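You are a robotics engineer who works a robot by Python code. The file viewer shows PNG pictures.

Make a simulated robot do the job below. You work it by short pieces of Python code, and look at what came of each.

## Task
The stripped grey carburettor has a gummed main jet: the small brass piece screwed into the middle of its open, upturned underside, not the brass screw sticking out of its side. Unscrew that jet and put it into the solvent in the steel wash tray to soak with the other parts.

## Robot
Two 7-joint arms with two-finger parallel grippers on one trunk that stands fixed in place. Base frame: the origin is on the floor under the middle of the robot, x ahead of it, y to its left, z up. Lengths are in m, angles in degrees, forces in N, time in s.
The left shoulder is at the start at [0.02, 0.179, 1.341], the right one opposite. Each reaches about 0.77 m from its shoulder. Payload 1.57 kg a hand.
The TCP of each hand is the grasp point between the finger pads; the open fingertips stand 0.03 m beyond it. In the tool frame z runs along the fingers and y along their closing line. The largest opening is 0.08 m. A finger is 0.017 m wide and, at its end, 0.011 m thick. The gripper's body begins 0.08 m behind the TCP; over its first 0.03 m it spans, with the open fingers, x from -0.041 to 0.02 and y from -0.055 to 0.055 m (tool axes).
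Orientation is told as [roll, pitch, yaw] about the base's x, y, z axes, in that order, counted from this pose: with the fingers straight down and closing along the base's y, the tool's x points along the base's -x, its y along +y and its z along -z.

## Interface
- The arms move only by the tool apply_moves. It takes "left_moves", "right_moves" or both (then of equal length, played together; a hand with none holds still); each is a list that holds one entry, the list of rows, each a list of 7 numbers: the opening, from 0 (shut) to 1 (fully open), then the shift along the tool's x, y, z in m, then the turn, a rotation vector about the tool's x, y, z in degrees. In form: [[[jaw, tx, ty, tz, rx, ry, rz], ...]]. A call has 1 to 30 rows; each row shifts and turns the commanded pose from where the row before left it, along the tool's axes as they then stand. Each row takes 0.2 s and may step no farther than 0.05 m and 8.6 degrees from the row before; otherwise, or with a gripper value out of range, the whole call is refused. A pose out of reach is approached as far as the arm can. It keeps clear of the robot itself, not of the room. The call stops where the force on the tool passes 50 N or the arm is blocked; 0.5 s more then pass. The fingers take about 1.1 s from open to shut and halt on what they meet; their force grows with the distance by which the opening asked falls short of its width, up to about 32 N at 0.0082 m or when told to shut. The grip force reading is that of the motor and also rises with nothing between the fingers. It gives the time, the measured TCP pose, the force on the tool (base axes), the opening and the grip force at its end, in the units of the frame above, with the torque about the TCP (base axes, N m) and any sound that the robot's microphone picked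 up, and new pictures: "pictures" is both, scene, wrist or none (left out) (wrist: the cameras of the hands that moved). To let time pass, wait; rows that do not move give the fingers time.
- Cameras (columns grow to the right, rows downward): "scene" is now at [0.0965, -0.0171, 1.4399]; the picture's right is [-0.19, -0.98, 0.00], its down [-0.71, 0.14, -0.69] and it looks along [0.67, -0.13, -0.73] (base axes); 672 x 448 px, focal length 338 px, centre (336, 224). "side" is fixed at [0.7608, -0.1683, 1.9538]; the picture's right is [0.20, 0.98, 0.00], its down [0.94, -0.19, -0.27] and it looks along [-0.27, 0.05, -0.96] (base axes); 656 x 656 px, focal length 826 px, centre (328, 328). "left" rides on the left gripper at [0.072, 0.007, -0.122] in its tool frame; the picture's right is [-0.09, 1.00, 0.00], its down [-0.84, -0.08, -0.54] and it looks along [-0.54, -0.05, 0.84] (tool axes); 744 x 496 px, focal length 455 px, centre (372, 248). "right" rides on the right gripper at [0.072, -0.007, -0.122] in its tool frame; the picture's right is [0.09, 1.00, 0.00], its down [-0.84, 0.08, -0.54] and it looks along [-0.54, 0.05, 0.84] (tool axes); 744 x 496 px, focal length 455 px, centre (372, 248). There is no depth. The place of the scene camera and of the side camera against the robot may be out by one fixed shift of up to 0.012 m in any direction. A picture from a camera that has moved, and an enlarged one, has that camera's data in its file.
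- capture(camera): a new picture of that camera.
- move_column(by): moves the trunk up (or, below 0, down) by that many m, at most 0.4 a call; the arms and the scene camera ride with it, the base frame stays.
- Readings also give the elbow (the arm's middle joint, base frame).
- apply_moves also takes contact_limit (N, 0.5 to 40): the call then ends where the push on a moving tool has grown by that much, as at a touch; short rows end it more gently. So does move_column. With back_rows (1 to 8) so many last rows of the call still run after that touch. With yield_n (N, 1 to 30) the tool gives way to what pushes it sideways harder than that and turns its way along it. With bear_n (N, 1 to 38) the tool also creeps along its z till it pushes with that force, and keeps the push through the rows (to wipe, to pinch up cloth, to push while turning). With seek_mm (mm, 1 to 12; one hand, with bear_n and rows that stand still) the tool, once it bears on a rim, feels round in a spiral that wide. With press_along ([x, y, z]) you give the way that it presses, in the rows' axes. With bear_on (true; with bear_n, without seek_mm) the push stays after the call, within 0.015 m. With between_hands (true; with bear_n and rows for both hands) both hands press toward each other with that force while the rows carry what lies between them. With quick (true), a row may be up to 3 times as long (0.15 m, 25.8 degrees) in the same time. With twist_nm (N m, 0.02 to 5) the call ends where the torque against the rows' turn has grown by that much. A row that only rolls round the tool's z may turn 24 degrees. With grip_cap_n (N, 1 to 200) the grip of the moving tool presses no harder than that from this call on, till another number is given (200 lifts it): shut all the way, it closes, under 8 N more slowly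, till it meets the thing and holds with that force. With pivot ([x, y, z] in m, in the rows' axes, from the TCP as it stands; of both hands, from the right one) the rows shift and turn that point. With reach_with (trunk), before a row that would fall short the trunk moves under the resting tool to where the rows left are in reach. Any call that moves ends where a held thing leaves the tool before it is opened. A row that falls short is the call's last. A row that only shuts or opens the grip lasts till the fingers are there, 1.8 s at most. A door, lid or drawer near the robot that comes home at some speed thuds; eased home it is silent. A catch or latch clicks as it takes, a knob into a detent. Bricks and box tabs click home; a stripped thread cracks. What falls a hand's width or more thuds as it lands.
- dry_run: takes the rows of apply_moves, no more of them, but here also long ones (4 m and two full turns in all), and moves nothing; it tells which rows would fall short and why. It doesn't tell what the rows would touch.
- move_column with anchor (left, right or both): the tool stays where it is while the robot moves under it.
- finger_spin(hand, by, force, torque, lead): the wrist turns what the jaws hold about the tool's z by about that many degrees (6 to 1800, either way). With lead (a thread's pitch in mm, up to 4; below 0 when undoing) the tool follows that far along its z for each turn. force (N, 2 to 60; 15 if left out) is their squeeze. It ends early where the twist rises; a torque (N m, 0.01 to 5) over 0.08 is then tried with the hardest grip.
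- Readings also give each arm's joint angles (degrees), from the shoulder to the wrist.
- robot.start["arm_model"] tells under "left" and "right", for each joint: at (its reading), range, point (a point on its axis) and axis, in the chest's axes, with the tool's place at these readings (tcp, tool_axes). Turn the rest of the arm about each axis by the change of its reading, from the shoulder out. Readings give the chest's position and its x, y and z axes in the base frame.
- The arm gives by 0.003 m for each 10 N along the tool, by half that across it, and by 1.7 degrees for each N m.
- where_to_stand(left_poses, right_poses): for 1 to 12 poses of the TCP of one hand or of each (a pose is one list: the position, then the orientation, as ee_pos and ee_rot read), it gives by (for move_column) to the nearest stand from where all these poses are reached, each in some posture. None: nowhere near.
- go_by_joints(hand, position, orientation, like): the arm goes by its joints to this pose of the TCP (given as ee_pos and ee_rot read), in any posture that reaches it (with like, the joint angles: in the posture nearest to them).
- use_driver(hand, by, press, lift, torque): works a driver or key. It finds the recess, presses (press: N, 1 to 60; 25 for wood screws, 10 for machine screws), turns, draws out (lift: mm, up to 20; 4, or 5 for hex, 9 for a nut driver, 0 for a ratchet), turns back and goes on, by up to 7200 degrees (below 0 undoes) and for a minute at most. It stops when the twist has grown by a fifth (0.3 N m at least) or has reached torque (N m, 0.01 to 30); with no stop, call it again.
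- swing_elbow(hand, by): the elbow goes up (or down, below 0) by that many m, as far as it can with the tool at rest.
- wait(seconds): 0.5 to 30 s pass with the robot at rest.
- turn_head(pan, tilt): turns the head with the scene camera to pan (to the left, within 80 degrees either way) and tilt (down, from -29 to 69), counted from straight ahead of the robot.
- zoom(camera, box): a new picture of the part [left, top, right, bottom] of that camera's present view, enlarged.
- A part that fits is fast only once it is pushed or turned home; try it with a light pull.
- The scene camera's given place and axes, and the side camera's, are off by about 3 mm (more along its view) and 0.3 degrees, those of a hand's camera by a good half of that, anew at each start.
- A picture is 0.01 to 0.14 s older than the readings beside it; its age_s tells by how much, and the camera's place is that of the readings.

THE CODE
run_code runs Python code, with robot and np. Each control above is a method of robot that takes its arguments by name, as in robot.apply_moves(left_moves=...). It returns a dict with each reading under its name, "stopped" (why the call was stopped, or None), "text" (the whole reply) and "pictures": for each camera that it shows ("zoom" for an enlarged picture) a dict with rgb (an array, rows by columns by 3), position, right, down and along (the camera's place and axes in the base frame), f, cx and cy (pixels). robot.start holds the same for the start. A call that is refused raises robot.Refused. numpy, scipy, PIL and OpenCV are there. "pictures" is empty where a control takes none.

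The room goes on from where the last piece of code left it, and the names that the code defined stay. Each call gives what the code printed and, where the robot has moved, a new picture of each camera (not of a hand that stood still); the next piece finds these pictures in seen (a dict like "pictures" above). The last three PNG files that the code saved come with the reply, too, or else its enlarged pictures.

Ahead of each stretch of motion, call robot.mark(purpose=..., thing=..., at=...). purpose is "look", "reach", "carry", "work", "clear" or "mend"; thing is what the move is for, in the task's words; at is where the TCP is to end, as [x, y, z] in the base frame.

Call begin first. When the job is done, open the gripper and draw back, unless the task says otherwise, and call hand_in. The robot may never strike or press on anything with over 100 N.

Request:
begin()

```text
The code runs in /workdir/runs/start0.
clock: 0.0
left_ee_pos: [0.3998, -0.0087, 1.2353]
left_ee_rot: [-0.1, -0.2, 0.0]
left_ft_force: [-0.4, -0.9, 0.4]
left_torque: [-0.02, -0.01, 0.0]
left_grip_width: 0.08
left_grip_force: 0.0
left_joint angles: [97.5, 16.9, -79.6, 90.0, -82.7, 102.5, -105.5]
left_elbow: [0.3048, 0.2354, 1.3822]
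right_ee_pos: [0.4021, -0.3491, 1.2446]
right_ee_rot: [0.1, 0.0, 0.0]
right_ft_force: [0.2, -1.0, 0.2]
right_torque: [0.0, -0.02, 0.0]
right_grip_width: 0.0802
right_grip_force: 0.1
right_joint angles: [-32.6, 126.1, 28.8, 91.1, 120.0, -81.1, 17.7]
right_elbow: [0.1386, -0.405, 1.4809]
trunk travel left (down, up): [-0.394, 0.176]
chest position: [-0.0003, 0.0003, 1.3415]
chest axes: [[1.0, -0.0004, 0.0], [0.0004, 1.0, 0.0], [0.0, 0.0, 1.0]]
head pan, tilt: [-11.2, 46.7]
at 0 s; pictures: scene, right, left, side
```

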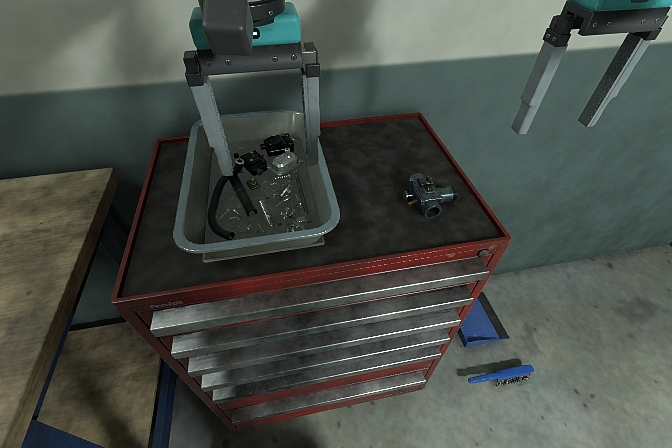

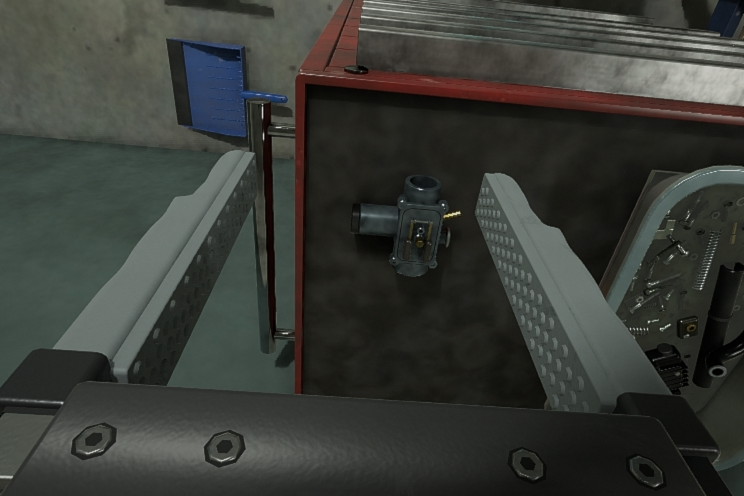

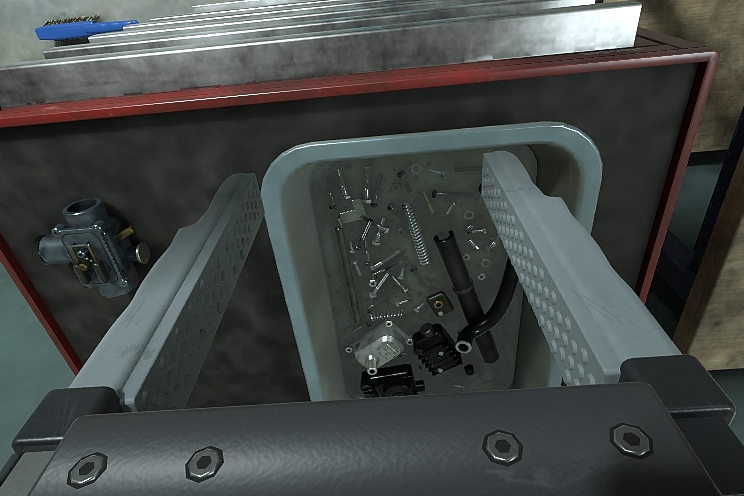

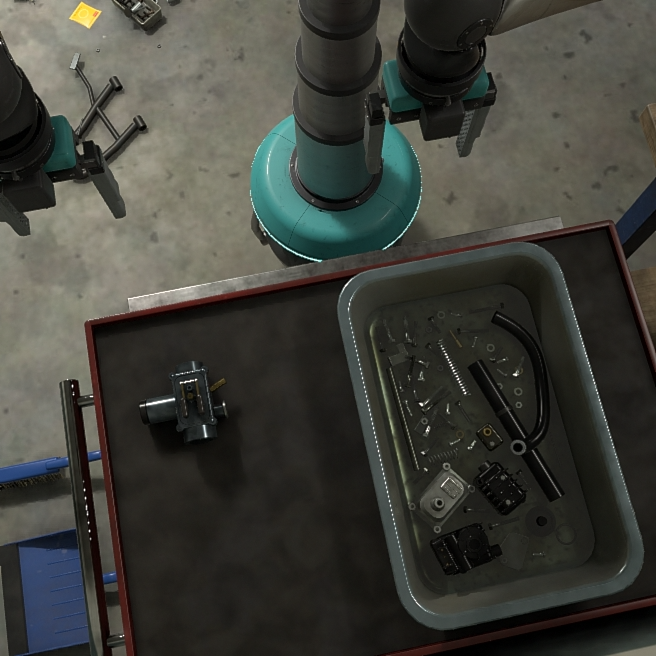

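```python
from PIL import Image
print(robot.start.keys())
for k,v in robot.start['pictures'].items():
    print(k,{a:b for a,b in v.items() if a!='rgb'})
z1=robot.zoom(camera='side',box=[130,345,240,455])
z2=robot.zoom(camera='right',box=[340,165,490,285])
z3=robot.zoom(camera='scene',box=[385,160,485,230])
for z in (z1,z2,z3):
    p=z['pictures']['zoom']; print(p['rgb'].shape,{a:b for a,b in p.items() if a!='rgb'})
print(robot.start['arm_model'])
```

```text
dict_keys(['stopped', 'text', 'clock', 'left_ee_pos', 'left_ee_rot', 'left_ft_force', 'left_torque', 'left_grip_width', 'left_grip_force', 'left_joint angles', 'left_elbow', 'right_ee_pos', 'right_ee_rot', 'right_ft_force', 'right_torque', 'right_grip_width', 'right_grip_force', 'right_joint angles', 'right_elbow', 'trunk travel left (down, up)', 'chest position', 'chest axes', 'head pan, tilt', 'pictures', 'arm_model'])
scene {'position': array([ 0.0965, -0.0171,  1.4399]), 'right': array([-0.1946, -0.9809,  0.    ]), 'down': array([-0.7137,  0.1416, -0.686 ]), 'along': array([ 0.6729, -0.1335, -0.7276]), 'f': 338.3, 'cx': 336.0, 'cy': 224.0, 'age_s': 0.039}
right {'position': array([ 0.3314, -0.3552,  1.3644]), 'right': array([-9.170e-02,  9.958e-01, -3.000e-04]), 'down': array([0.8365, 0.0772, 0.5426]), 'along': array([ 0.5403,  0.0495, -0.84  ]), 'f': 455.0, 'cx': 372.0, 'cy': 248.0, 'age_s': 0.029}
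left {'position': array([ 3.2880e-01, -2.0000e-04,  1.3566e+00]), 'right': array([ 0.094 ,  0.9956, -0.001 ]), 'down': array([ 0.836 , -0.0784,  0.5431]), 'along': array([ 0.5406, -0.052 , -0.8396]), 'f': 455.0, 'cx': 372.0, 'cy': 248.0, 'age_s': 0.032}
side {'position': array([ 0.7608, -0.1683,  1.9538]), 'right': array([0.199, 0.98 , 0.   ]), 'down': array([ 0.9431, -0.1915, -0.2717]), 'along': array([-0.2663,  0.0541, -0.9624]), 'f': 825.7, 'cx': 328.0, 'cy': 328.0, 'age_s': 0.089}
(656, 656, 3) {'position': array([ 0.7608, -0.1683,  1.9538]), 'right': array([0.199, 0.98 , 0.   ]), 'down': array([ 0.9431, -0.1915, -0.2717]), 'along': array([-0.2663,  0.0541, -0.9624]), 'f': 4923.9, 'cx': 1180.8, 'cy': -101.4, 'age_s': 0.089}
(496, 744, 3) {'position': array([ 0.3314, -0.3552,  1.3644]), 'right': array([-9.170e-02,  9.958e-01, -3.000e-04]), 'down': array([0.8365, 0.0772, 0.5426]), 'along': array([ 0.5403,  0.0495, -0.84  ]), 'f': 1880.6, 'cx': 194.3, 'cy': 343.1, 'age_s': 0.029}
(448, 672, 3) {'position': array([ 0.0965, -0.0171,  1.4399]), 'right': array([-0.1946, -0.9809,  0.    ]), 'down': array([-0.7137,  0.1416, -0.686 ]), 'along': array([ 0.6729, -0.1335, -0.7276]), 'f': 2165.1, 'cx': -297.6, 'cy': 409.6, 'age_s': 0.039}
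{'left': {'at': [97.48, 16.94, -79.56, 89.99, -82.71, 102.47, -105.51], 'range': [[-66.0, 170.0], [-23.0, 147.0], [-147.0, 147.0], [2.0, 144.0], [-164.0, 164.0], [-115.0, 115.0], [-172.0, 172.0]], 'point': [[0.02, 0.1132, 0.0], [0.02, 0.1792, 0.0], [0.1029, 0.2047, 0.0109], [0.3036, 0.2374, 0.0424], [0.3528, 0.1648, 0.0646], [0.4005, -0.0072, 0.1043], [0.4006, -0.0072, 0.0493]], 'axis': [[0.0, -1.0, 0.0], [-0.1302, 0.0, 0.9915], [-0.9485, -0.2914, -0.1246], [0.1804, -0.1734, -0.9682], [-0.2607, 0.9407, -0.2171], [0.9636, 0.2673, 0.0007], [-0.0009, 0.0009, 1.0]], 'slides': [False, False, False, False, False, False, False], 'tcp': [0.4007, -0.0074, -0.1057], 'tool_axes': [[-1.0, 0.0001, -0.001], [0.0001, 1.0, -0.0009], [0.0009, -0.0009, -1.0]]}, 'right': {'at': [-32.6, 126.12, 28.76, 91.14, 119.98, -81.09, 17.65], 'range': [[-66.0, 170.0], [-23.0, 147.0], [-147.0, 147.0], [2.0, 144.0], [-164.0, 164.0], [-115.0, 115.0], [-172.0, 172.0]], 'point': [[0.02, -0.1132, 0.0], [0.02, -0.1792, 0.0], [0.0477, -0.2498, 0.0434], [0.1393, -0.4064, 0.1405], [0.2298, -0.4034, 0.1412], [0.4019, -0.3486, 0.1128], [0.4019, -0.3486, 0.0578]], 'axis': [[0.0, -1.0, 0.0], [-0.8424, 0.0, 0.5388], [0.3176, -0.8078, 0.4966], [-0.0237, 0.5168, 0.8558], [0.9414, 0.2996, -0.1549], [0.3032, -0.9529, -0.0001], [0.0, 0.0001, -1.0]], 'slides': [False, False, False, False, False, False, False], 'tcp': [0.4019, -0.3486, -0.0972], 'tool_axes': [[-1.0, 0.0, 0.0], [0.0, 1.0, 0.0001], [0.0, 0.0001, -1.0]]}}
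at 0 s; pictures: 002_zoom.png, 003_zoom.png, 004_zoom.png
```

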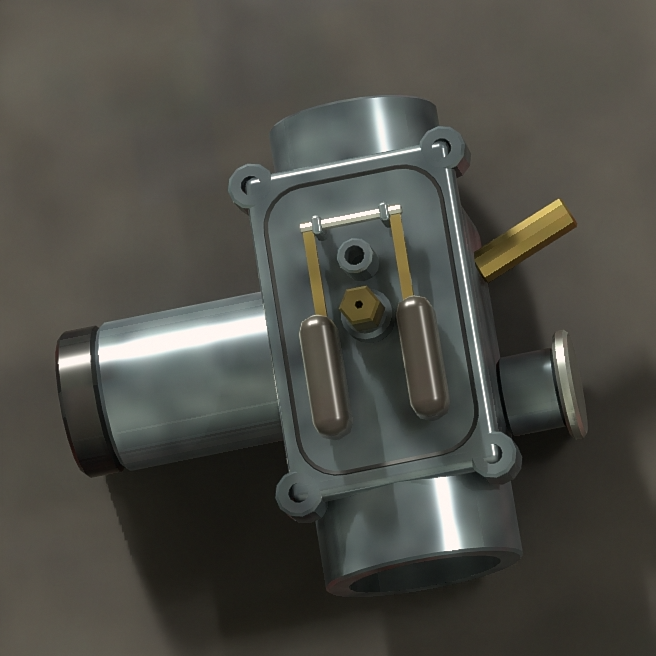

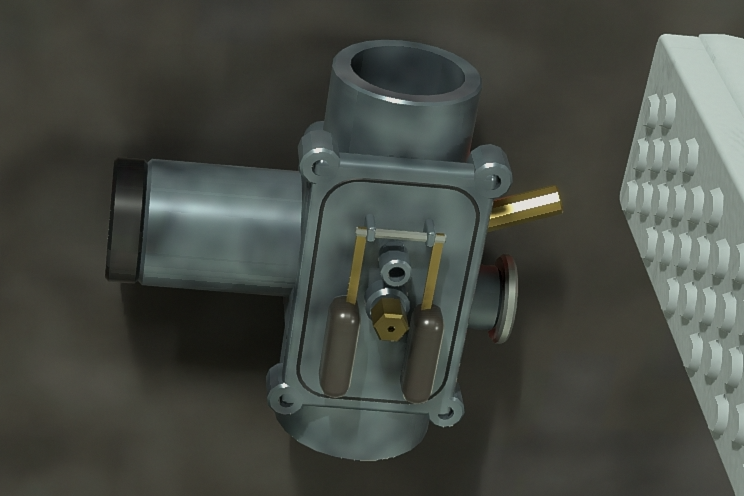

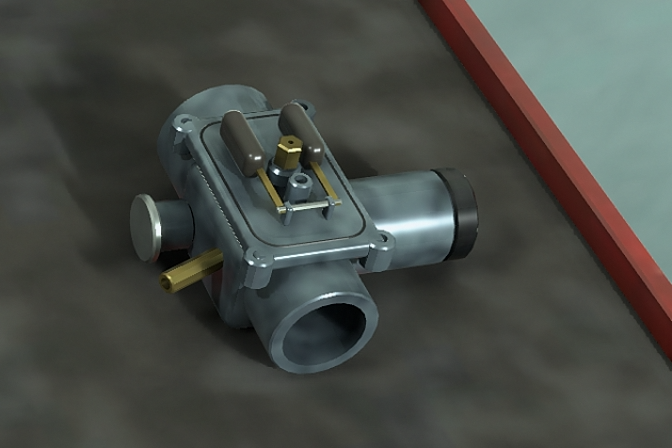

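```python
Zs=z1['pictures']['zoom'];Zr=z2['pictures']['zoom'];Zc=z3['pictures']['zoom']
z4=robot.zoom(camera='left',box=[20,190,185,300]); Zl=z4['pictures']['zoom']
z5=robot.zoom(camera='right',box=[385,210,460,260]); Zr2=z5['pictures']['zoom']
z6=robot.zoom(camera='scene',box=[404,170,458,206]); Zc2=z6['pictures']['zoom']
def ray(p,u,v):
    d=np.array(p['along'])+np.array(p['right'])*(u-p['cx'])/p['f']+np.array(p['down'])*(v-p['cy'])/p['f']
    return np.array(p['position']),d/np.linalg.norm(d)
def tri(obs):
    A=np.zeros((3,3));b=np.zeros(3);R=[ray(*o) for o in obs]
    for o,d in R:
        M=np.eye(3)-np.outer(d,d);A+=M;b+=M@o
    x=np.linalg.solve(A,b)
    return x,[round(float(np.linalg.norm(np.cross(x-o,d)))*1000,1) for o,d in R]
def proj(p,x):
    v=np.array(x)-p['position'];z=v@p['along']
    return np.array([p['cx']+p['f']*(v@p['right'])/z,p['cy']+p['f']*(v@p['down'])/z])
def onz(p,u,v,z):
    o,d=ray(p,u,v);return o+d*(z-o[2])/d[2]
np.set_printoptions(precision=4,suppress=True)
print(tri([(Zs,359,304),(Zr,391,328),(Zc,291,142)]))
print(tri([(Zs,359,304),(Zr,391,328)]))
print(tri([(Zs,359,304),(Zc,291,142)]))
```

```text
(array([ 0.5506, -0.2889,  1.0208]), [1.9, 6.2, 5.5])
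(array([ 0.5493, -0.2897,  1.0123]), [1.8, 1.8])
(array([ 0.552 , -0.286 ,  1.0265]), [0.2, 0.2])
at 0 s; pictures: 005_zoom.png, 006_zoom.png, 007_zoom.png
```

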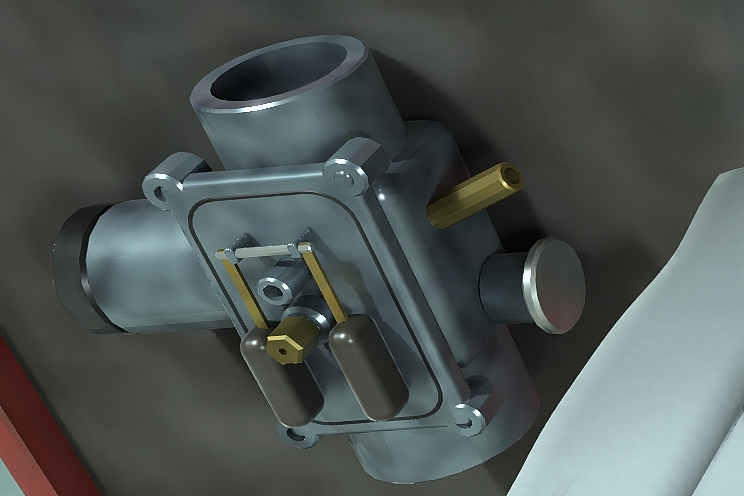

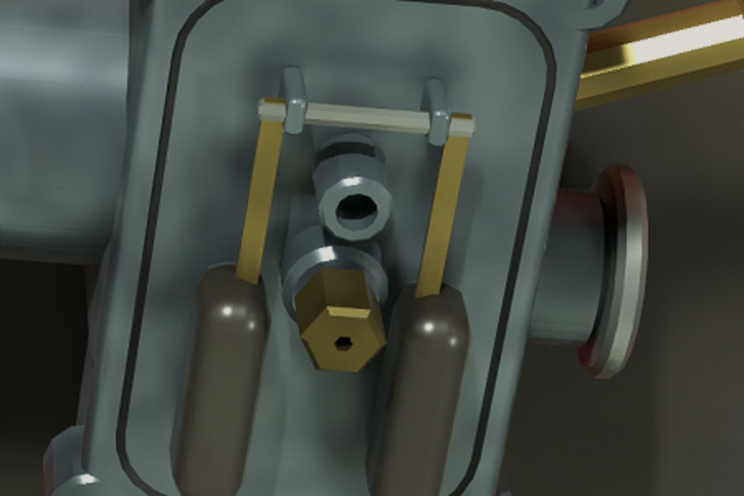

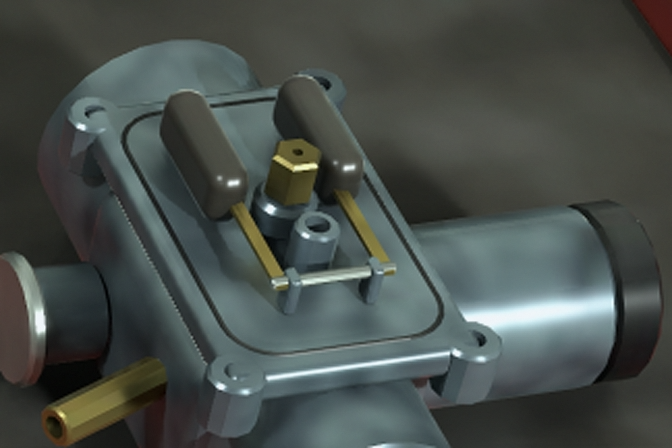

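```python
F={'jet':dict(s=(359,304),r=(391,328),l=(283,351),c=(298,152)),
'mm':dict(s=(248,185),r=(319,166),l=(162,189),c=(477,339)),
'mp':dict(s=(442,147),r=(493,179),l=(344,179),c=(236,371)),
'pm':dict(s=(297,493),r=(285,398),l=(297,433),c=(320,80)),
'pp':dict(s=(494,453),r=(447,409),l=(466,418),c=(90,109)),
'pilot':dict(s=(354,255),r=(396,272),l=(273,291),c=(316,223)),
'screwtip':dict(s=(567,213),r=(559,199),l=(512,177),c=(55,428)),
}
C=dict(s=Zs,r=Zr,l=Zl,c=Zc2)
for k,f in F.items():
    a=tri([(C[c],*f[c]) for c in 'rl']);b=tri([(C[c],*f[c]) for c in 'sc'])
    print(k,a,b,b[0]-a[0])
```

```text
jet (array([ 0.5487, -0.2915,  1.0122]), [1.1, 1.1]) (array([ 0.552 , -0.286 ,  1.0264]), [0.3, 0.3]) [0.0033 0.0055 0.0142]
mm (array([ 0.5171, -0.3107,  0.9976]), [1.6, 1.6]) (array([ 0.5211, -0.3054,  1.012 ]), [0.4, 0.4]) [0.004  0.0054 0.0144]
mp (array([ 0.5174, -0.2723,  0.9978]), [0.9, 0.9]) (array([ 0.5212, -0.2669,  1.0122]), [0.4, 0.4]) [0.0038 0.0054 0.0144]
pm (array([ 0.5798, -0.3108,  0.9971]), [1.0, 1.0]) (array([ 0.583, -0.305,  1.013]), [0.3, 0.3]) [0.0032 0.0058 0.0159]
pp (array([ 0.5795, -0.2721,  0.997 ]), [1.1, 1.1]) (array([ 0.583 , -0.2664,  1.0131]), [0.6, 0.6]) [0.0036 0.0057 0.0162]
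pilot (array([ 0.5375, -0.2916,  1.0067]), [1.1, 1.1]) (array([ 0.5412, -0.2859,  1.0213]), [0.5, 0.5]) [0.0038 0.0057 0.0146]
screwtip (array([ 0.5311, -0.2515,  0.9777]), [1.2, 1.2]) (array([ 0.5343, -0.2466,  0.992 ]), [0.5, 0.5]) [0.0032 0.0049 0.0144]
at 0 s; pictures: none, as the robot has not moved
```

```python
Ts=robot.zoom(camera='side',box=[325,230,655,560])['pictures']['zoom']
Tl=robot.zoom(camera='left',box=[250,110,620,357])['pictures']['zoom']
Tc=robot.zoom(camera='scene',box=[140,105,380,265])['pictures']['zoom']
for yaw in (0,30,-30,60,-60,90,-90):
    r=robot.where_to_stand(right_poses=[[0.549,-0.291,1.037,0,0,yaw],[0.549,-0.291,1.10,0,0,yaw]])
    print(yaw,r['text'])
```

```text
0 by: None
30 by: None
-30 by: None
60 by: None
-60 by: None
90 by: None
-90 by: None
at 0 s; pictures: scene, side, 008_zoom.png, 009_zoom.png, 010_zoom.png
```

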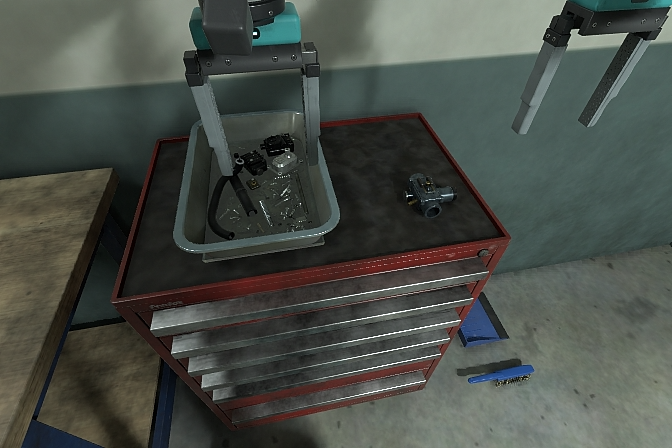

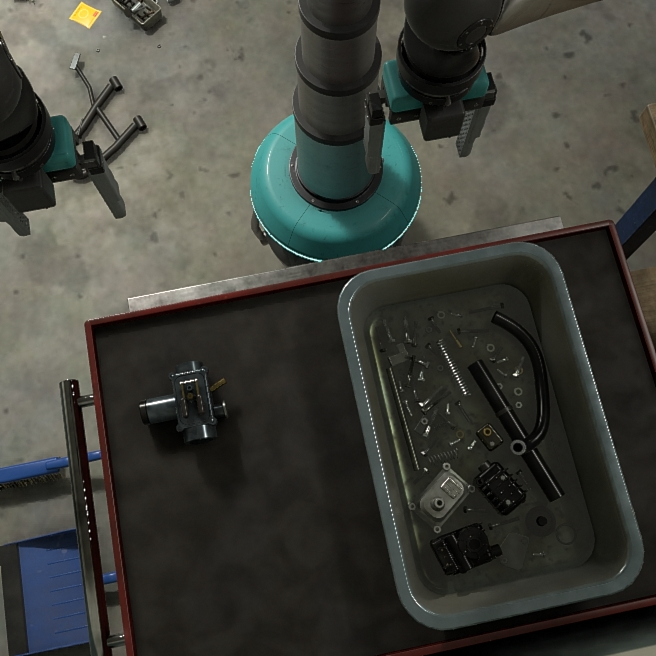

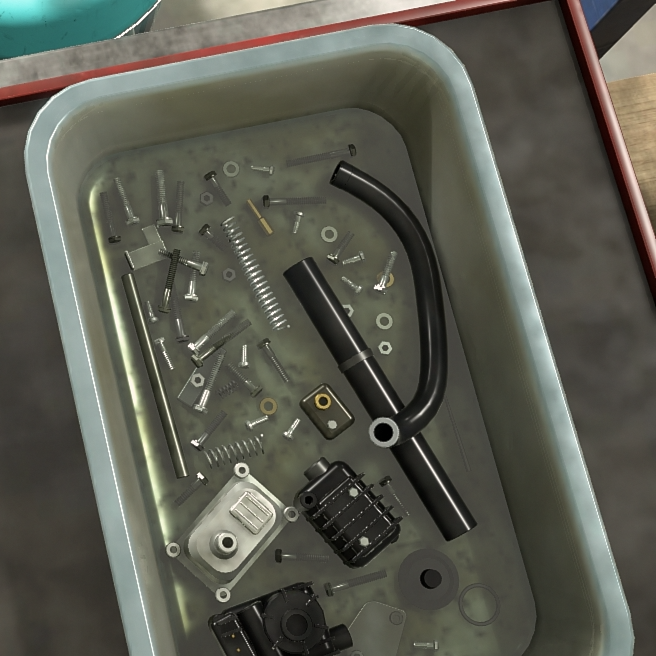

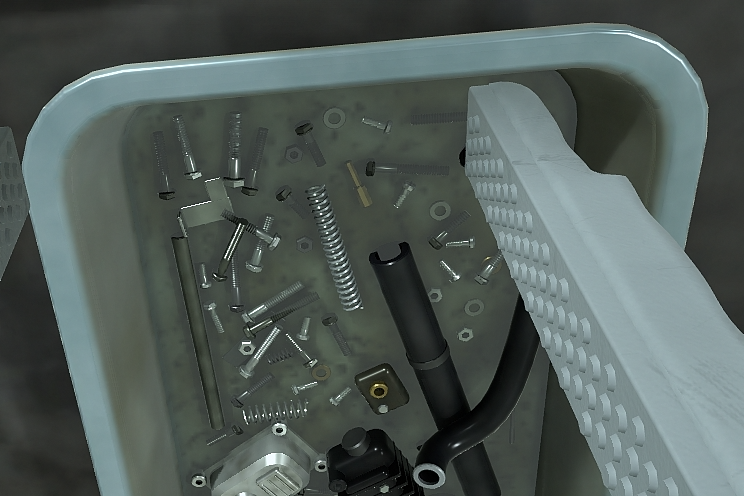

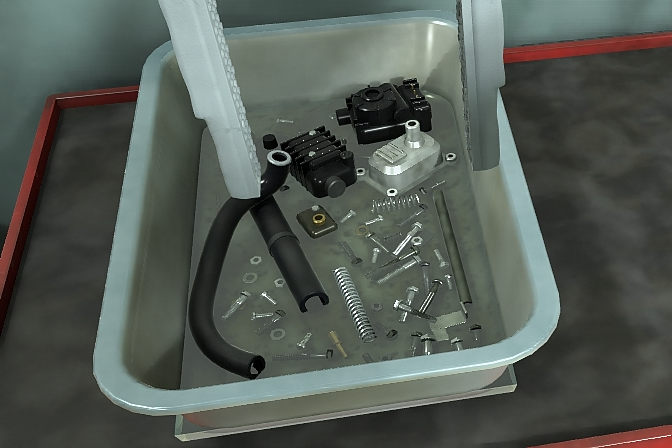

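```python
from scipy.spatial.transform import Rotation as Rot, Slerp
R0=np.diag([-1.,1,-1])
def Rm(rpy): return Rot.from_euler('xyz',rpy,degrees=True).as_matrix()@R0
def rpy(R): return Rot.from_matrix(R@R0.T).as_euler('xyz',degrees=True)
def row(p0,Ra,p1,Rb,jaw):
    return [float(jaw),*map(float,Ra.T@(np.array(p1)-p0)),*map(float,Rot.from_matrix(Ra.T@Rb).as_rotvec(degrees=True))]
S=robot.start
pR=np.array(S['right_ee_pos']);RR=Rm(S['right_ee_rot'])
for z in (1.10,1.037):
    r=robot.dry_run(right_moves=[[row(pR,RR,[0.549,-0.291,z],Rm([0,0,0]),1)]]);print(r['text'])
for x in (0.549,0.54,0.53,0.52):
    print(x,robot.where_to_stand(right_poses=[[x,-0.291,1.037,0,0,0]])['text'])
AM=S['arm_model']
def fk(h,q,full=False):
    m=AM[h];T=np.eye(4);pts=[]
    for i in range(7):
        a=np.array(m['axis'][i]);a/=np.linalg.norm(a);p=np.array(m['point'][i])
        pts.append((T@np.r_[p,1])[:3])
        Rr=Rot.from_rotvec(a*np.radians(q[i]-m['at'][i])).as_matrix()
        A=np.eye(4);A[:3,:3]=Rr;A[:3,3]=p-Rr@p;T=T@A
    P=(T@np.r_[m['tcp'],1])[:3];R=T[:3,:3]@np.array(m['tool_axes']).T
    return (P,R,np.array(pts)) if full else (P,R)
for e in (2,10,15,20,25,30,40,50,60):
    q=list(AM['right']['at']);q[3]=e
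    P,R,pts=fk('right',q,True);print(e,np.linalg.norm(pts[5]-pts[1]))
```

```text
right hand would fall short: row 1 (row 1: joint 1, 2 at its end (1 is at the shoulder); short by 0.047 m and 0.0 degrees; another posture of the arm reaches the last pose; with reach_with the robot looks for a place from which the rows are in reach)
right hand would fall short: row 1 (row 1: joint 1, 2 at its end (1 is at the shoulder); short by 0.078 m and 0.0 degrees; another posture of the arm reaches the last pose; with reach_with the robot looks for a place from which the rows are in reach)
0.549 by: None
0.54 by: -0.1
0.53 by: -0.1
0.52 by: -0.1
2 0.5609160208641502
10 0.562818838061233
15 0.5626178915012578
20 0.5613476476049624
25 0.5590105357839564
30 0.5556110261665023
40 0.5456528456803139
50 0.5315492850083748
60 0.5134082863846157
at 0 s; pictures: scene, side
```

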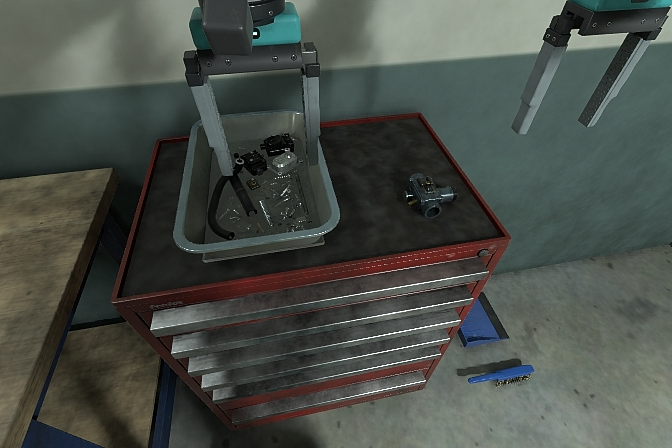

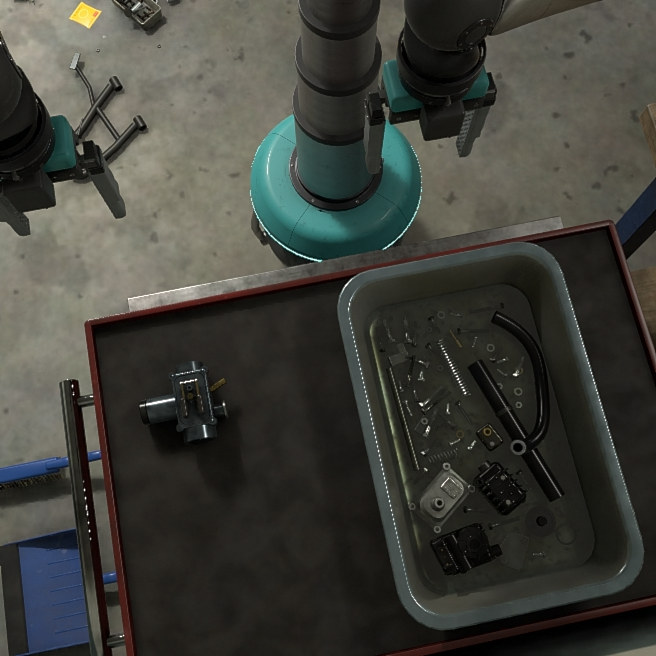

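```python
from scipy.optimize import least_squares
CH=np.array(S['chest position'])
def ik(h,p,R,q0,w=1e-5,ch=CH):
    rg=np.array(AM[h]['range'])
    def f(q):
        P,Rq=fk(h,q);return np.r_[P+ch-p,0.2*Rot.from_matrix(Rq@R.T).as_rotvec(),w*(q-q0)]
    s=least_squares(f,np.clip(q0,rg[:,0]+1,rg[:,1]-1),bounds=(rg[:,0],rg[:,1]))
    return s.x,np.linalg.norm(s.fun[:6])
q0=np.array(AM['right']['at'])
for yaw in (-90,-30,30):
  for g in ([90,30,-90,40,90,-90,0],[70,20,-45,40,45,-95,0],[60,10,0,40,0,-100,0],[90,30,-90,40,-90,90,0]):
    q,e=ik('right',np.array([0.549,-0.291,1.10]),Rm([0,0,yaw]),np.array(g,float))
    path=np.array([fk('right',q0+(q-q0)*t)[0]+CH for t in np.linspace(0,1,11)])
    print(yaw,q.round(0),round(e,4),'elbow',fk('right',q,True)[2][3]+CH,'path',path.min(0),path.max(0))
sh=np.array([0.0035,0.0055,0.0145])
def fix(p): 
    d=dict(p);d['position']=p['position']-sh;return d
Ts_,Tc_=fix(Ts),fix(Tc)
print('washer',tri([(Ts_,231,168),(Tl,335,118)]))
print('washer2',tri([(Ts_,329,234),(Tl,440,210),(Tc_,278,334)]))
print('brass washer',tri([(Ts_,268,406),(Tl,321,372),(Tc_,362,230)]))
print('nut',tri([(Ts_,385,348),(Tl,465,334),(Tc_,255,260)]))
print('brass ring',tri([(Ts_,322,401),(Tl,379,391),(Tc_,319,217)]))
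P0=S['pictures']
print('cab corner',tri([(fix(P0['side']),88,322),(P0['right'],299,73),(fix(P0['scene']),509,237)]))
for uv in [(329,315),(371,316),(385,344),(360,372),(316,370),(300,341)]:
    d=onz(Zr2,*uv,1.013)-onz(Zr2,344,343,1.013);print(np.linalg.norm(d),np.degrees(np.arctan2(d[1],d[0])))
```

```text
-90 [ 87.  33. -90.  43.  90. -87. 100.] 0.0 elbow [ 0.28   -0.3116  1.3263] path [ 0.3263 -0.523   1.0083] [ 0.549  -0.291   1.2458]
-90 [  68.   22.  -28.   43.   35. -105.   91.] 0.0 elbow [ 0.2833 -0.278   1.2621] path [ 0.3351 -0.5751  1.0329] [ 0.549  -0.291   1.2604]
-90 [  66.    7.   16.   43.  -12. -109.   73.] 0.0 elbow [ 0.2946 -0.2212  1.2509] path [ 0.338  -0.6321  1.0312] [ 0.549  -0.291   1.2815]
-90 [ 87.  33. -90.  43. -90.  87. -80.] 0.0 elbow [ 0.28   -0.3117  1.3264] path [ 0.4016 -0.6793  1.0717] [ 0.592  -0.2535  1.2904]
-30 [ 87.  33. -90.  43.  90. -87.  40.] 0.0 elbow [ 0.28   -0.3116  1.3264] path [ 0.3263 -0.523   1.0083] [ 0.549  -0.291   1.2458]
-30 [  70.   25.  -37.   43.   45. -103.   34.] 0.0 elbow [ 0.2817 -0.2875  1.2698] path [ 0.3339 -0.5659  1.0319] [ 0.549 -0.291  1.258]
-30 [  66.   10.    6.   43.   -1. -109.   18.] 0.0 elbow [ 0.2917 -0.2348  1.2493] path [ 0.3381 -0.616   1.0322] [ 0.549  -0.291   1.2726]
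-30 [  87.   33.  -90.   43.  -90.   86. -140.] 0.0 elbow [ 0.28   -0.3117  1.3265] path [ 0.4016 -0.6792  1.0717] [ 0.592  -0.2534  1.2904]
30 [ 87.  33. -90.  43.  90. -87. -20.] 0.0 elbow [ 0.28   -0.3117  1.3264] path [ 0.3263 -0.5229  1.0083] [ 0.549  -0.291   1.2458]
30 [  72.   27.  -44.   43.   51. -101.  -25.] 0.0 elbow [ 0.2808 -0.2938  1.2765] path [ 0.3329 -0.5594  1.0308] [ 0.549  -0.291   1.2562]
30 [  66.   14.   -4.   43.   10. -109.  -38.] 0.0 elbow [ 0.2888 -0.2486  1.2502] path [ 0.3375 -0.6024  1.033 ] [ 0.549  -0.291   1.2679]
30 [ 87.  13. -88.   2. -91.  89. 139.] 0.0131 elbow [ 0.3094 -0.2162  1.3252] path [ 0.4016 -0.7626  1.0218] [ 0.6078 -0.2734  1.2789]
washer (array([0.4984, 0.023 , 0.9636]), [1.7, 1.7])
washer2 (array([0.5514, 0.0711, 0.9658]), [1.4, 2.4, 1.2])
brass washer (array([0.6468, 0.0091, 0.9659]), [1.4, 2.0, 1.1])
nut (array([0.6268, 0.0861, 0.9675]), [1.5, 2.0, 1.0])
brass ring (array([0.6517, 0.0385, 0.9792]), [1.5, 2.4, 1.2])
cab corner (array([ 0.4222, -0.4064,  0.9673]), [0.4, 3.0, 2.7])
0.0034193427253112014 -147.7592320074926
0.003740760984636993 147.05677081725997
0.0037897449799901626 93.61973824418126
0.0035900259951840282 32.852402889341484
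0.0038276241855254335 -34.03220700606278
0.0040752417744140765 -87.80100278131674
at 0 s; pictures: none, as the robot has not moved
```

```python
tgt=np.array([0.549,-0.291,1.175])
q,e=ik('right',tgt,Rm([0,0,-28]),np.array([95,33,-90,43,90,-87,40.]))
print(q,e)
for t in np.linspace(0,1,11):
    P,R=fk('right',q0+(q-q0)*t);print((P+CH).round(3),R[:,2].round(2))
robot.mark(purpose='reach',thing='main jet',at=[0.549,-0.291,1.04])
try:
    r=robot.go_by_joints(hand='right',position=tgt.tolist(),orientation=[0,0,-28],like=q.round(1).tolist());print(r['text'])
except robot.Refused as ex: print('refused',ex)
```

```text
[ 95.0759  32.2244 -91.0092  42.3184  91.6371 -94.3115  38.1189] 4.1595917598029696e-07
[ 0.402 -0.348  1.244] [ 0.  0. -1.]
[ 0.378 -0.434  1.25 ] [ 0.08  0.04 -1.  ]
[ 0.348 -0.493  1.228] [ 0.12  0.11 -0.99]
[ 0.329 -0.519  1.184] [ 0.15  0.2  -0.97]
[ 0.328 -0.515  1.131] [ 0.15  0.31 -0.94]
[ 0.348 -0.485  1.085] [ 0.12  0.4  -0.91]
[ 0.383 -0.44   1.056] [ 0.06  0.45 -0.89]
[ 0.425 -0.39   1.05 ] [-0.01  0.45 -0.89]
[ 0.469 -0.345  1.067] [-0.06  0.37 -0.93]
[ 0.511 -0.311  1.108] [-0.07  0.21 -0.97]
[ 0.549 -0.291  1.175] [ 0. -0. -1.]
clock: 4.7
left_ee_pos: [0.3998, -0.0088, 1.2354]
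left_ee_rot: [0.0, -0.2, 0.0]
left_ft_force: [0.2, 0.8, 0.3]
left_torque: [0.0, 0.0, 0.02]
left_grip_width: 0.08
left_grip_force: 0.0
left_joint angles: [97.6, 16.9, -79.5, 89.9, -82.6, 102.6, -105.5]
left_elbow: [0.3048, 0.2354, 1.3822]
right_ee_pos: [0.5494, -0.2909, 1.1744]
right_ee_rot: [-0.1, 0.1, -28.1]
right_ft_force: [-0.1, 0.3, 0.5]
right_torque: [0.01, -0.02, 0.0]
right_grip_width: 0.0802
right_grip_force: 0.0
right_joint angles: [92.7, 31.9, -83.7, 41.9, 85.8, -97.0, 37.9]
right_elbow: [0.2854, -0.3084, 1.3529]
trunk travel left (down, up): [-0.394, 0.176]
chest position: [0.0002, -0.0005, 1.3391]
chest axes: [[1.0, 0.0, 0.0], [0.0, 1.0, 0.0], [0.0, 0.0, 1.0]]
head pan, tilt: [-11.2, 46.7]
at 5 s; pictures: scene, right, side
```

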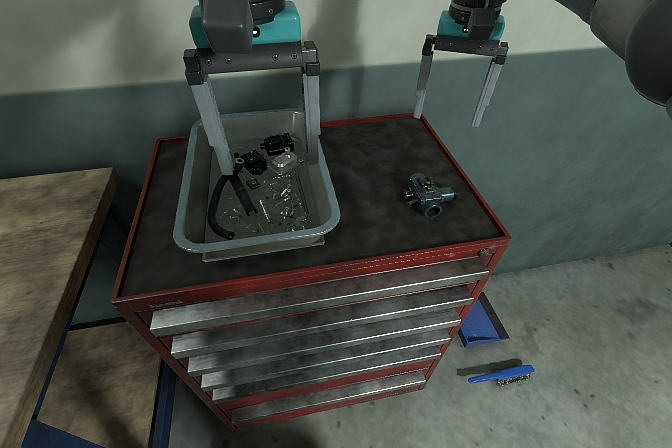

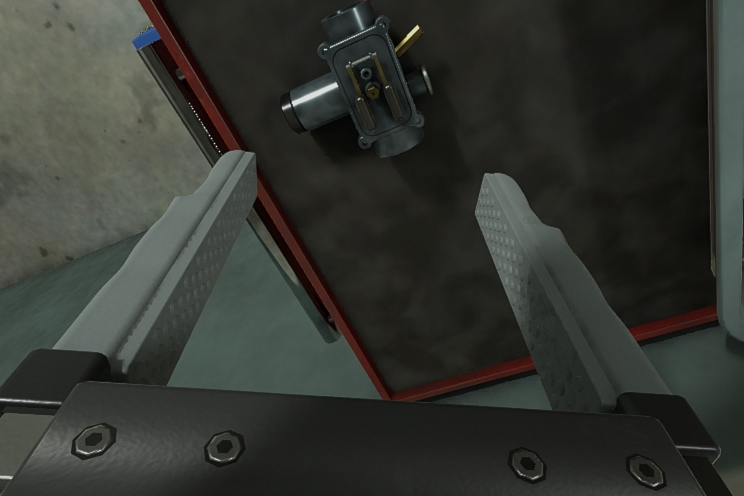

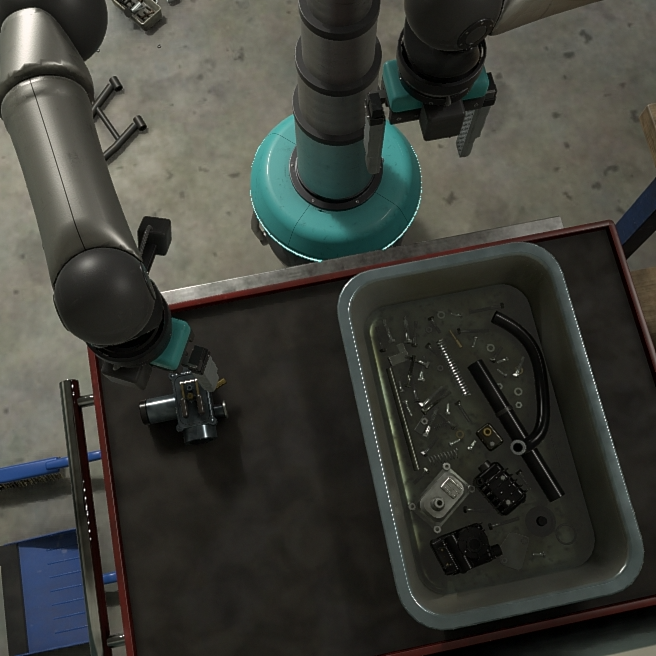

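```python
A1=robot.zoom(camera='right',box=[262,10,487,160])['pictures']['zoom']
A2=robot.zoom(camera='right',box=[312,50,436,133])['pictures']['zoom']
st=r
pR=np.array(st['right_ee_pos']);RR=Rm(st['right_ee_rot'])
print(robot.dry_run(right_moves=[[row(pR,RR,[0.549,-0.291,1.037],Rm([0,0,-28]),0.3),[0.3,0,0,0,0,0,-120]]])['text'])
print(proj(A2,[0.5487,-0.2915,1.0122]))
```

```text
every row is in reach
[352.8101 270.0314]
at 5 s; pictures: scene, side, 028_zoom.png, 029_zoom.png
```

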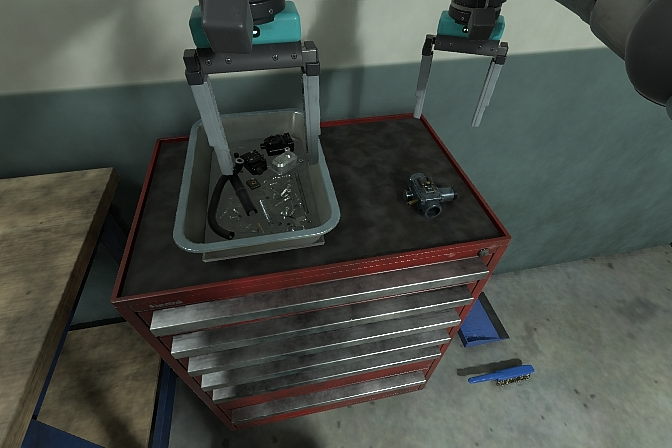

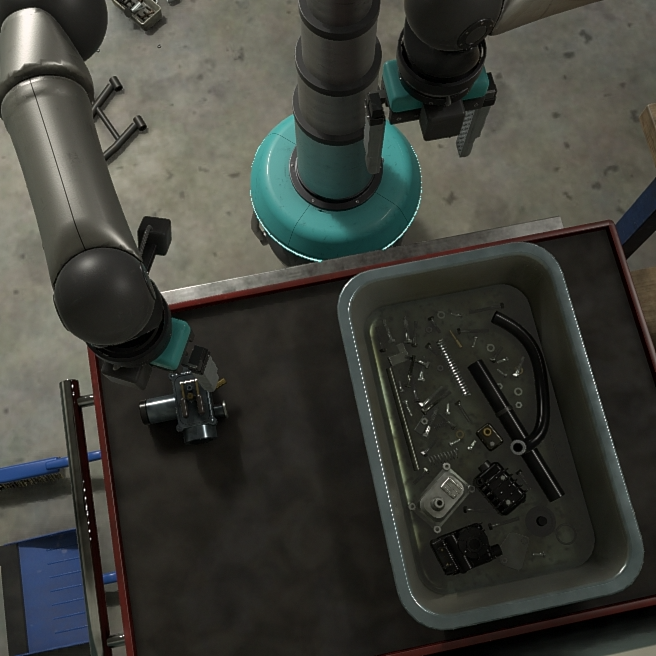

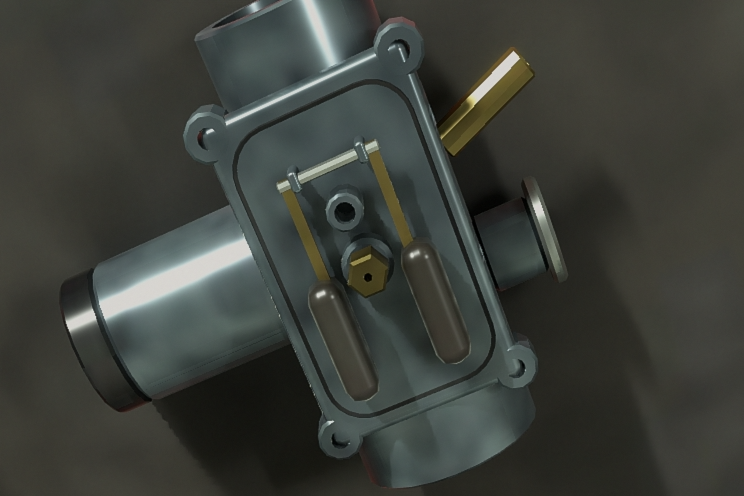

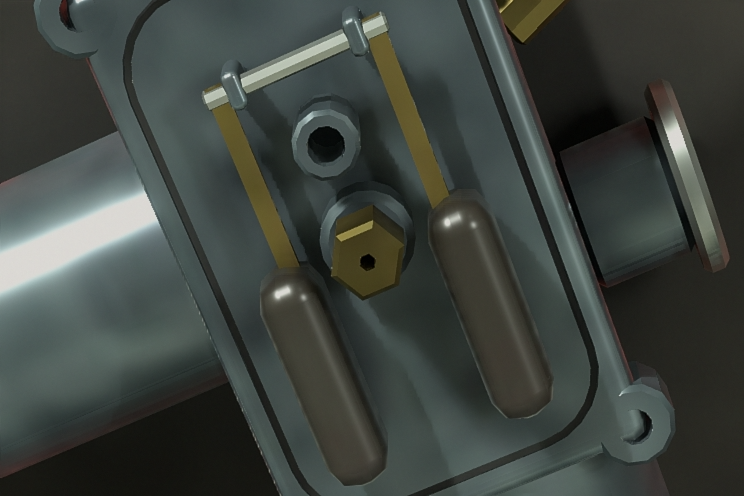

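```python
print(tri([(Zr2,344,343),(A2,367.5,262)]),tri([(Zr2,344,343),(A2,367.5,262),(Zl,283,351)]))
J=onz(A2,367.5,262,1.014);print(J)
def line(p0,Ra,p1,Rb,j0,j1,n,ease=True):
    p0=np.array(p0,float);p1=np.array(p1,float);sl=Slerp([0,1],Rot.from_matrix([Ra,Rb]));rows=[];pp,Rp=p0,Ra
    for i in range(1,n+1):
        t=i/n;s=t*t*(3-2*t) if ease else t
        p=p0+(p1-p0)*s;R=sl(min(s,1)).as_matrix()
        rows.append(row(pp,Rp,p,R,j0+(j1-j0)*min(1,t*1.3)));pp,Rp=p,R
    return rows
cp=np.array([J[0],J[1],1.058]);cR=Rm([0,0,-28])
robot.mark(purpose='reach',thing='main jet',at=[float(J[0]),float(J[1]),1.04])
st=robot.apply_moves(right_moves=[line(pR,RR,cp,cR,1,0.2,8)]);print(st['text'])
B1=robot.zoom(camera='right',box=[290,115,440,215])['pictures']['zoom']
B2=robot.zoom(camera='scene',box=[390,150,474,206])['pictures']['zoom']
```

```text
(array([ 0.549 , -0.2906,  1.0129]), [1.0, 1.0]) (array([ 0.5485, -0.2907,  1.0126]), [1.4, 1.0, 1.2])
[ 0.5481 -0.2896  1.014 ]
clock: 6.8
left_ee_pos: [0.3998, -0.0086, 1.2354]
left_ee_rot: [-0.1, -0.2, 0.0]
left_ft_force: [-0.2, -0.3, -0.6]
left_torque: [-0.02, -0.02, -0.02]
left_grip_width: 0.08
left_grip_force: 0.1
left_joint angles: [97.4, 16.9, -79.6, 90.0, -82.8, 102.4, -105.5]
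left_elbow: [0.3048, 0.2354, 1.3822]
right_ee_pos: [0.5481, -0.2895, 1.0584]
right_ee_rot: [-0.2, 0.0, -28.0]
right_ft_force: [-0.7, -0.1, -0.4]
right_torque: [-0.01, 0.01, 0.01]
right_grip_width: 0.0164
right_grip_force: 0.0
right_joint angles: [80.6, 31.2, -85.3, 40.9, 84.7, -83.8, 37.6]
right_elbow: [0.2822, -0.3052, 1.2986]
right joints allow a turn about the tool's z of: [130.0, -210.0]
trunk travel left (down, up): [-0.394, 0.176]
chest position: [-0.0008, 0.0003, 1.342]
chest axes: [[1.0, 0.0, 0.0], [0.0, 1.0, 0.0], [0.0, 0.0, 1.0]]
head pan, tilt: [-11.2, 46.7]
at 7 s; pictures: scene, right, side, 033_zoom.png, 034_zoom.png
```

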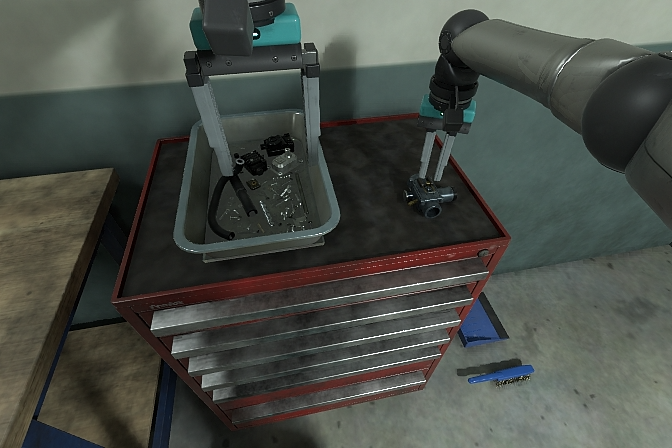

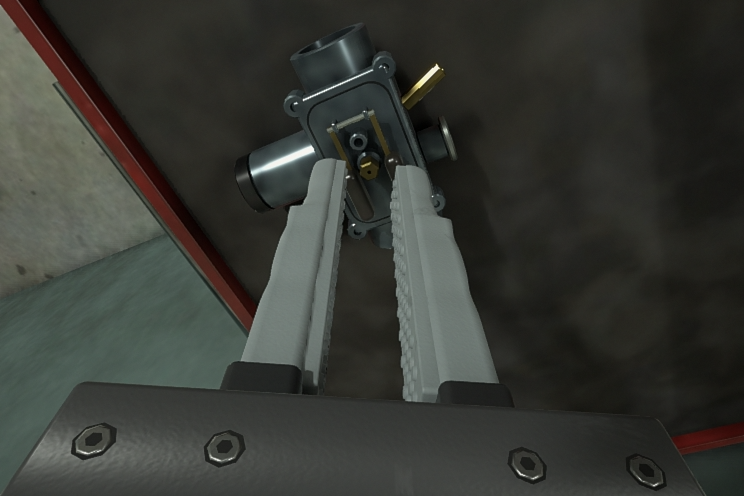

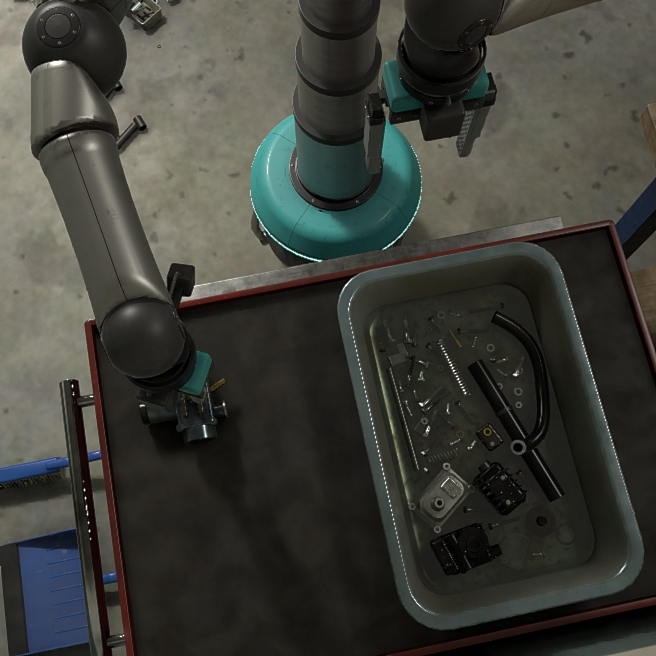

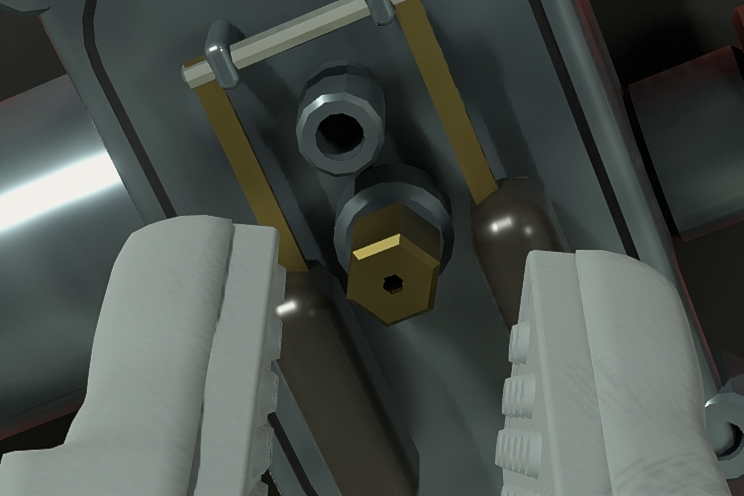

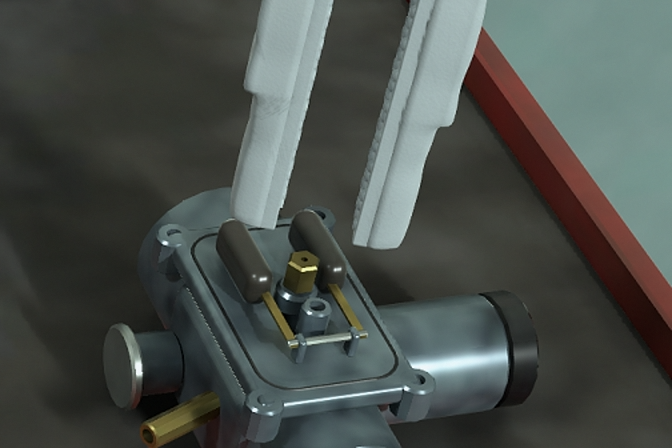

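```python
jj=[(Zr2,344,343),(A2,367.5,262),(B1,393,283)]
print(tri(jj),tri(jj[1:]),tri([jj[0],jj[2]]))
J3=tri(jj[1:])[0]
pR=np.array(st['right_ee_pos']);RR=Rm(st['right_ee_rot'])
for zj in (1.012,1.014,1.016):
    J=onz(B1,393,283,zj)
    B2f=fix(B2);o,d=ray(B2f,305,258);v=J-o;B2f['position']=o+(v-d*(v@d))
    a=tri([(B1,278,228),(B2f,354,245)]);b=tri([(B1,528,251),(B2f,276,228)])
    print(zj,'J',J,'tool',RR.T@(J-pR),'tips',RR.T@(a[0]-pR),a[1],RR.T@(b[0]-pR),b[1],'shift',B2['position']-B2f['position'])
    print('  pilot',tri([(B1,340,132),(B2f,317,305)])[0]-J)
# open fingertip corners from the earlier picture, in tool axes
Bt=robot.zoom(camera='right',box=[270,40,495,260])['pictures']['zoom']
Bs=robot.zoom(camera='side',box=[130,345,240,455])['pictures']['zoom']
```

```text
(array([ 0.5492, -0.2903,  1.0119]), [1.4, 0.7, 0.7]) (array([ 0.5487, -0.2899,  1.0117]), [0.0, 0.0]) (array([ 0.5499, -0.2906,  1.0109]), [1.0, 1.0])
1.012 J [ 0.5486 -0.2898  1.012 ] tool [-0.0006  0.0001  0.0464] tips [ 0.0087 -0.0092  0.0329] [0.3, 0.3] [0.0092 0.0088 0.0316] [0.3, 0.3] shift [0.0032 0.0042 0.015 ]
  pilot [-0.0113  0.0003 -0.0051]
1.014 J [ 0.5478 -0.2895  1.014 ] tool [0.0003 0.     0.0444] tips [ 0.0095 -0.0092  0.0309] [0.3, 0.3] [0.01   0.0087 0.0297] [0.2, 0.2] shift [0.0027 0.0046 0.0142]
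  pilot [-0.0112  0.0003 -0.0052]
1.016 J [ 0.547  -0.2891  1.016 ] tool [ 0.0012 -0.      0.0424] tips [ 0.0103 -0.0092  0.029 ] [0.3, 0.3] [0.0107 0.0085 0.0278] [0.2, 0.2] shift [0.0022 0.005  0.0134]
  pilot [-0.011   0.0002 -0.0053]
at 7 s; pictures: 036_zoom.png, 037_zoom.png
```

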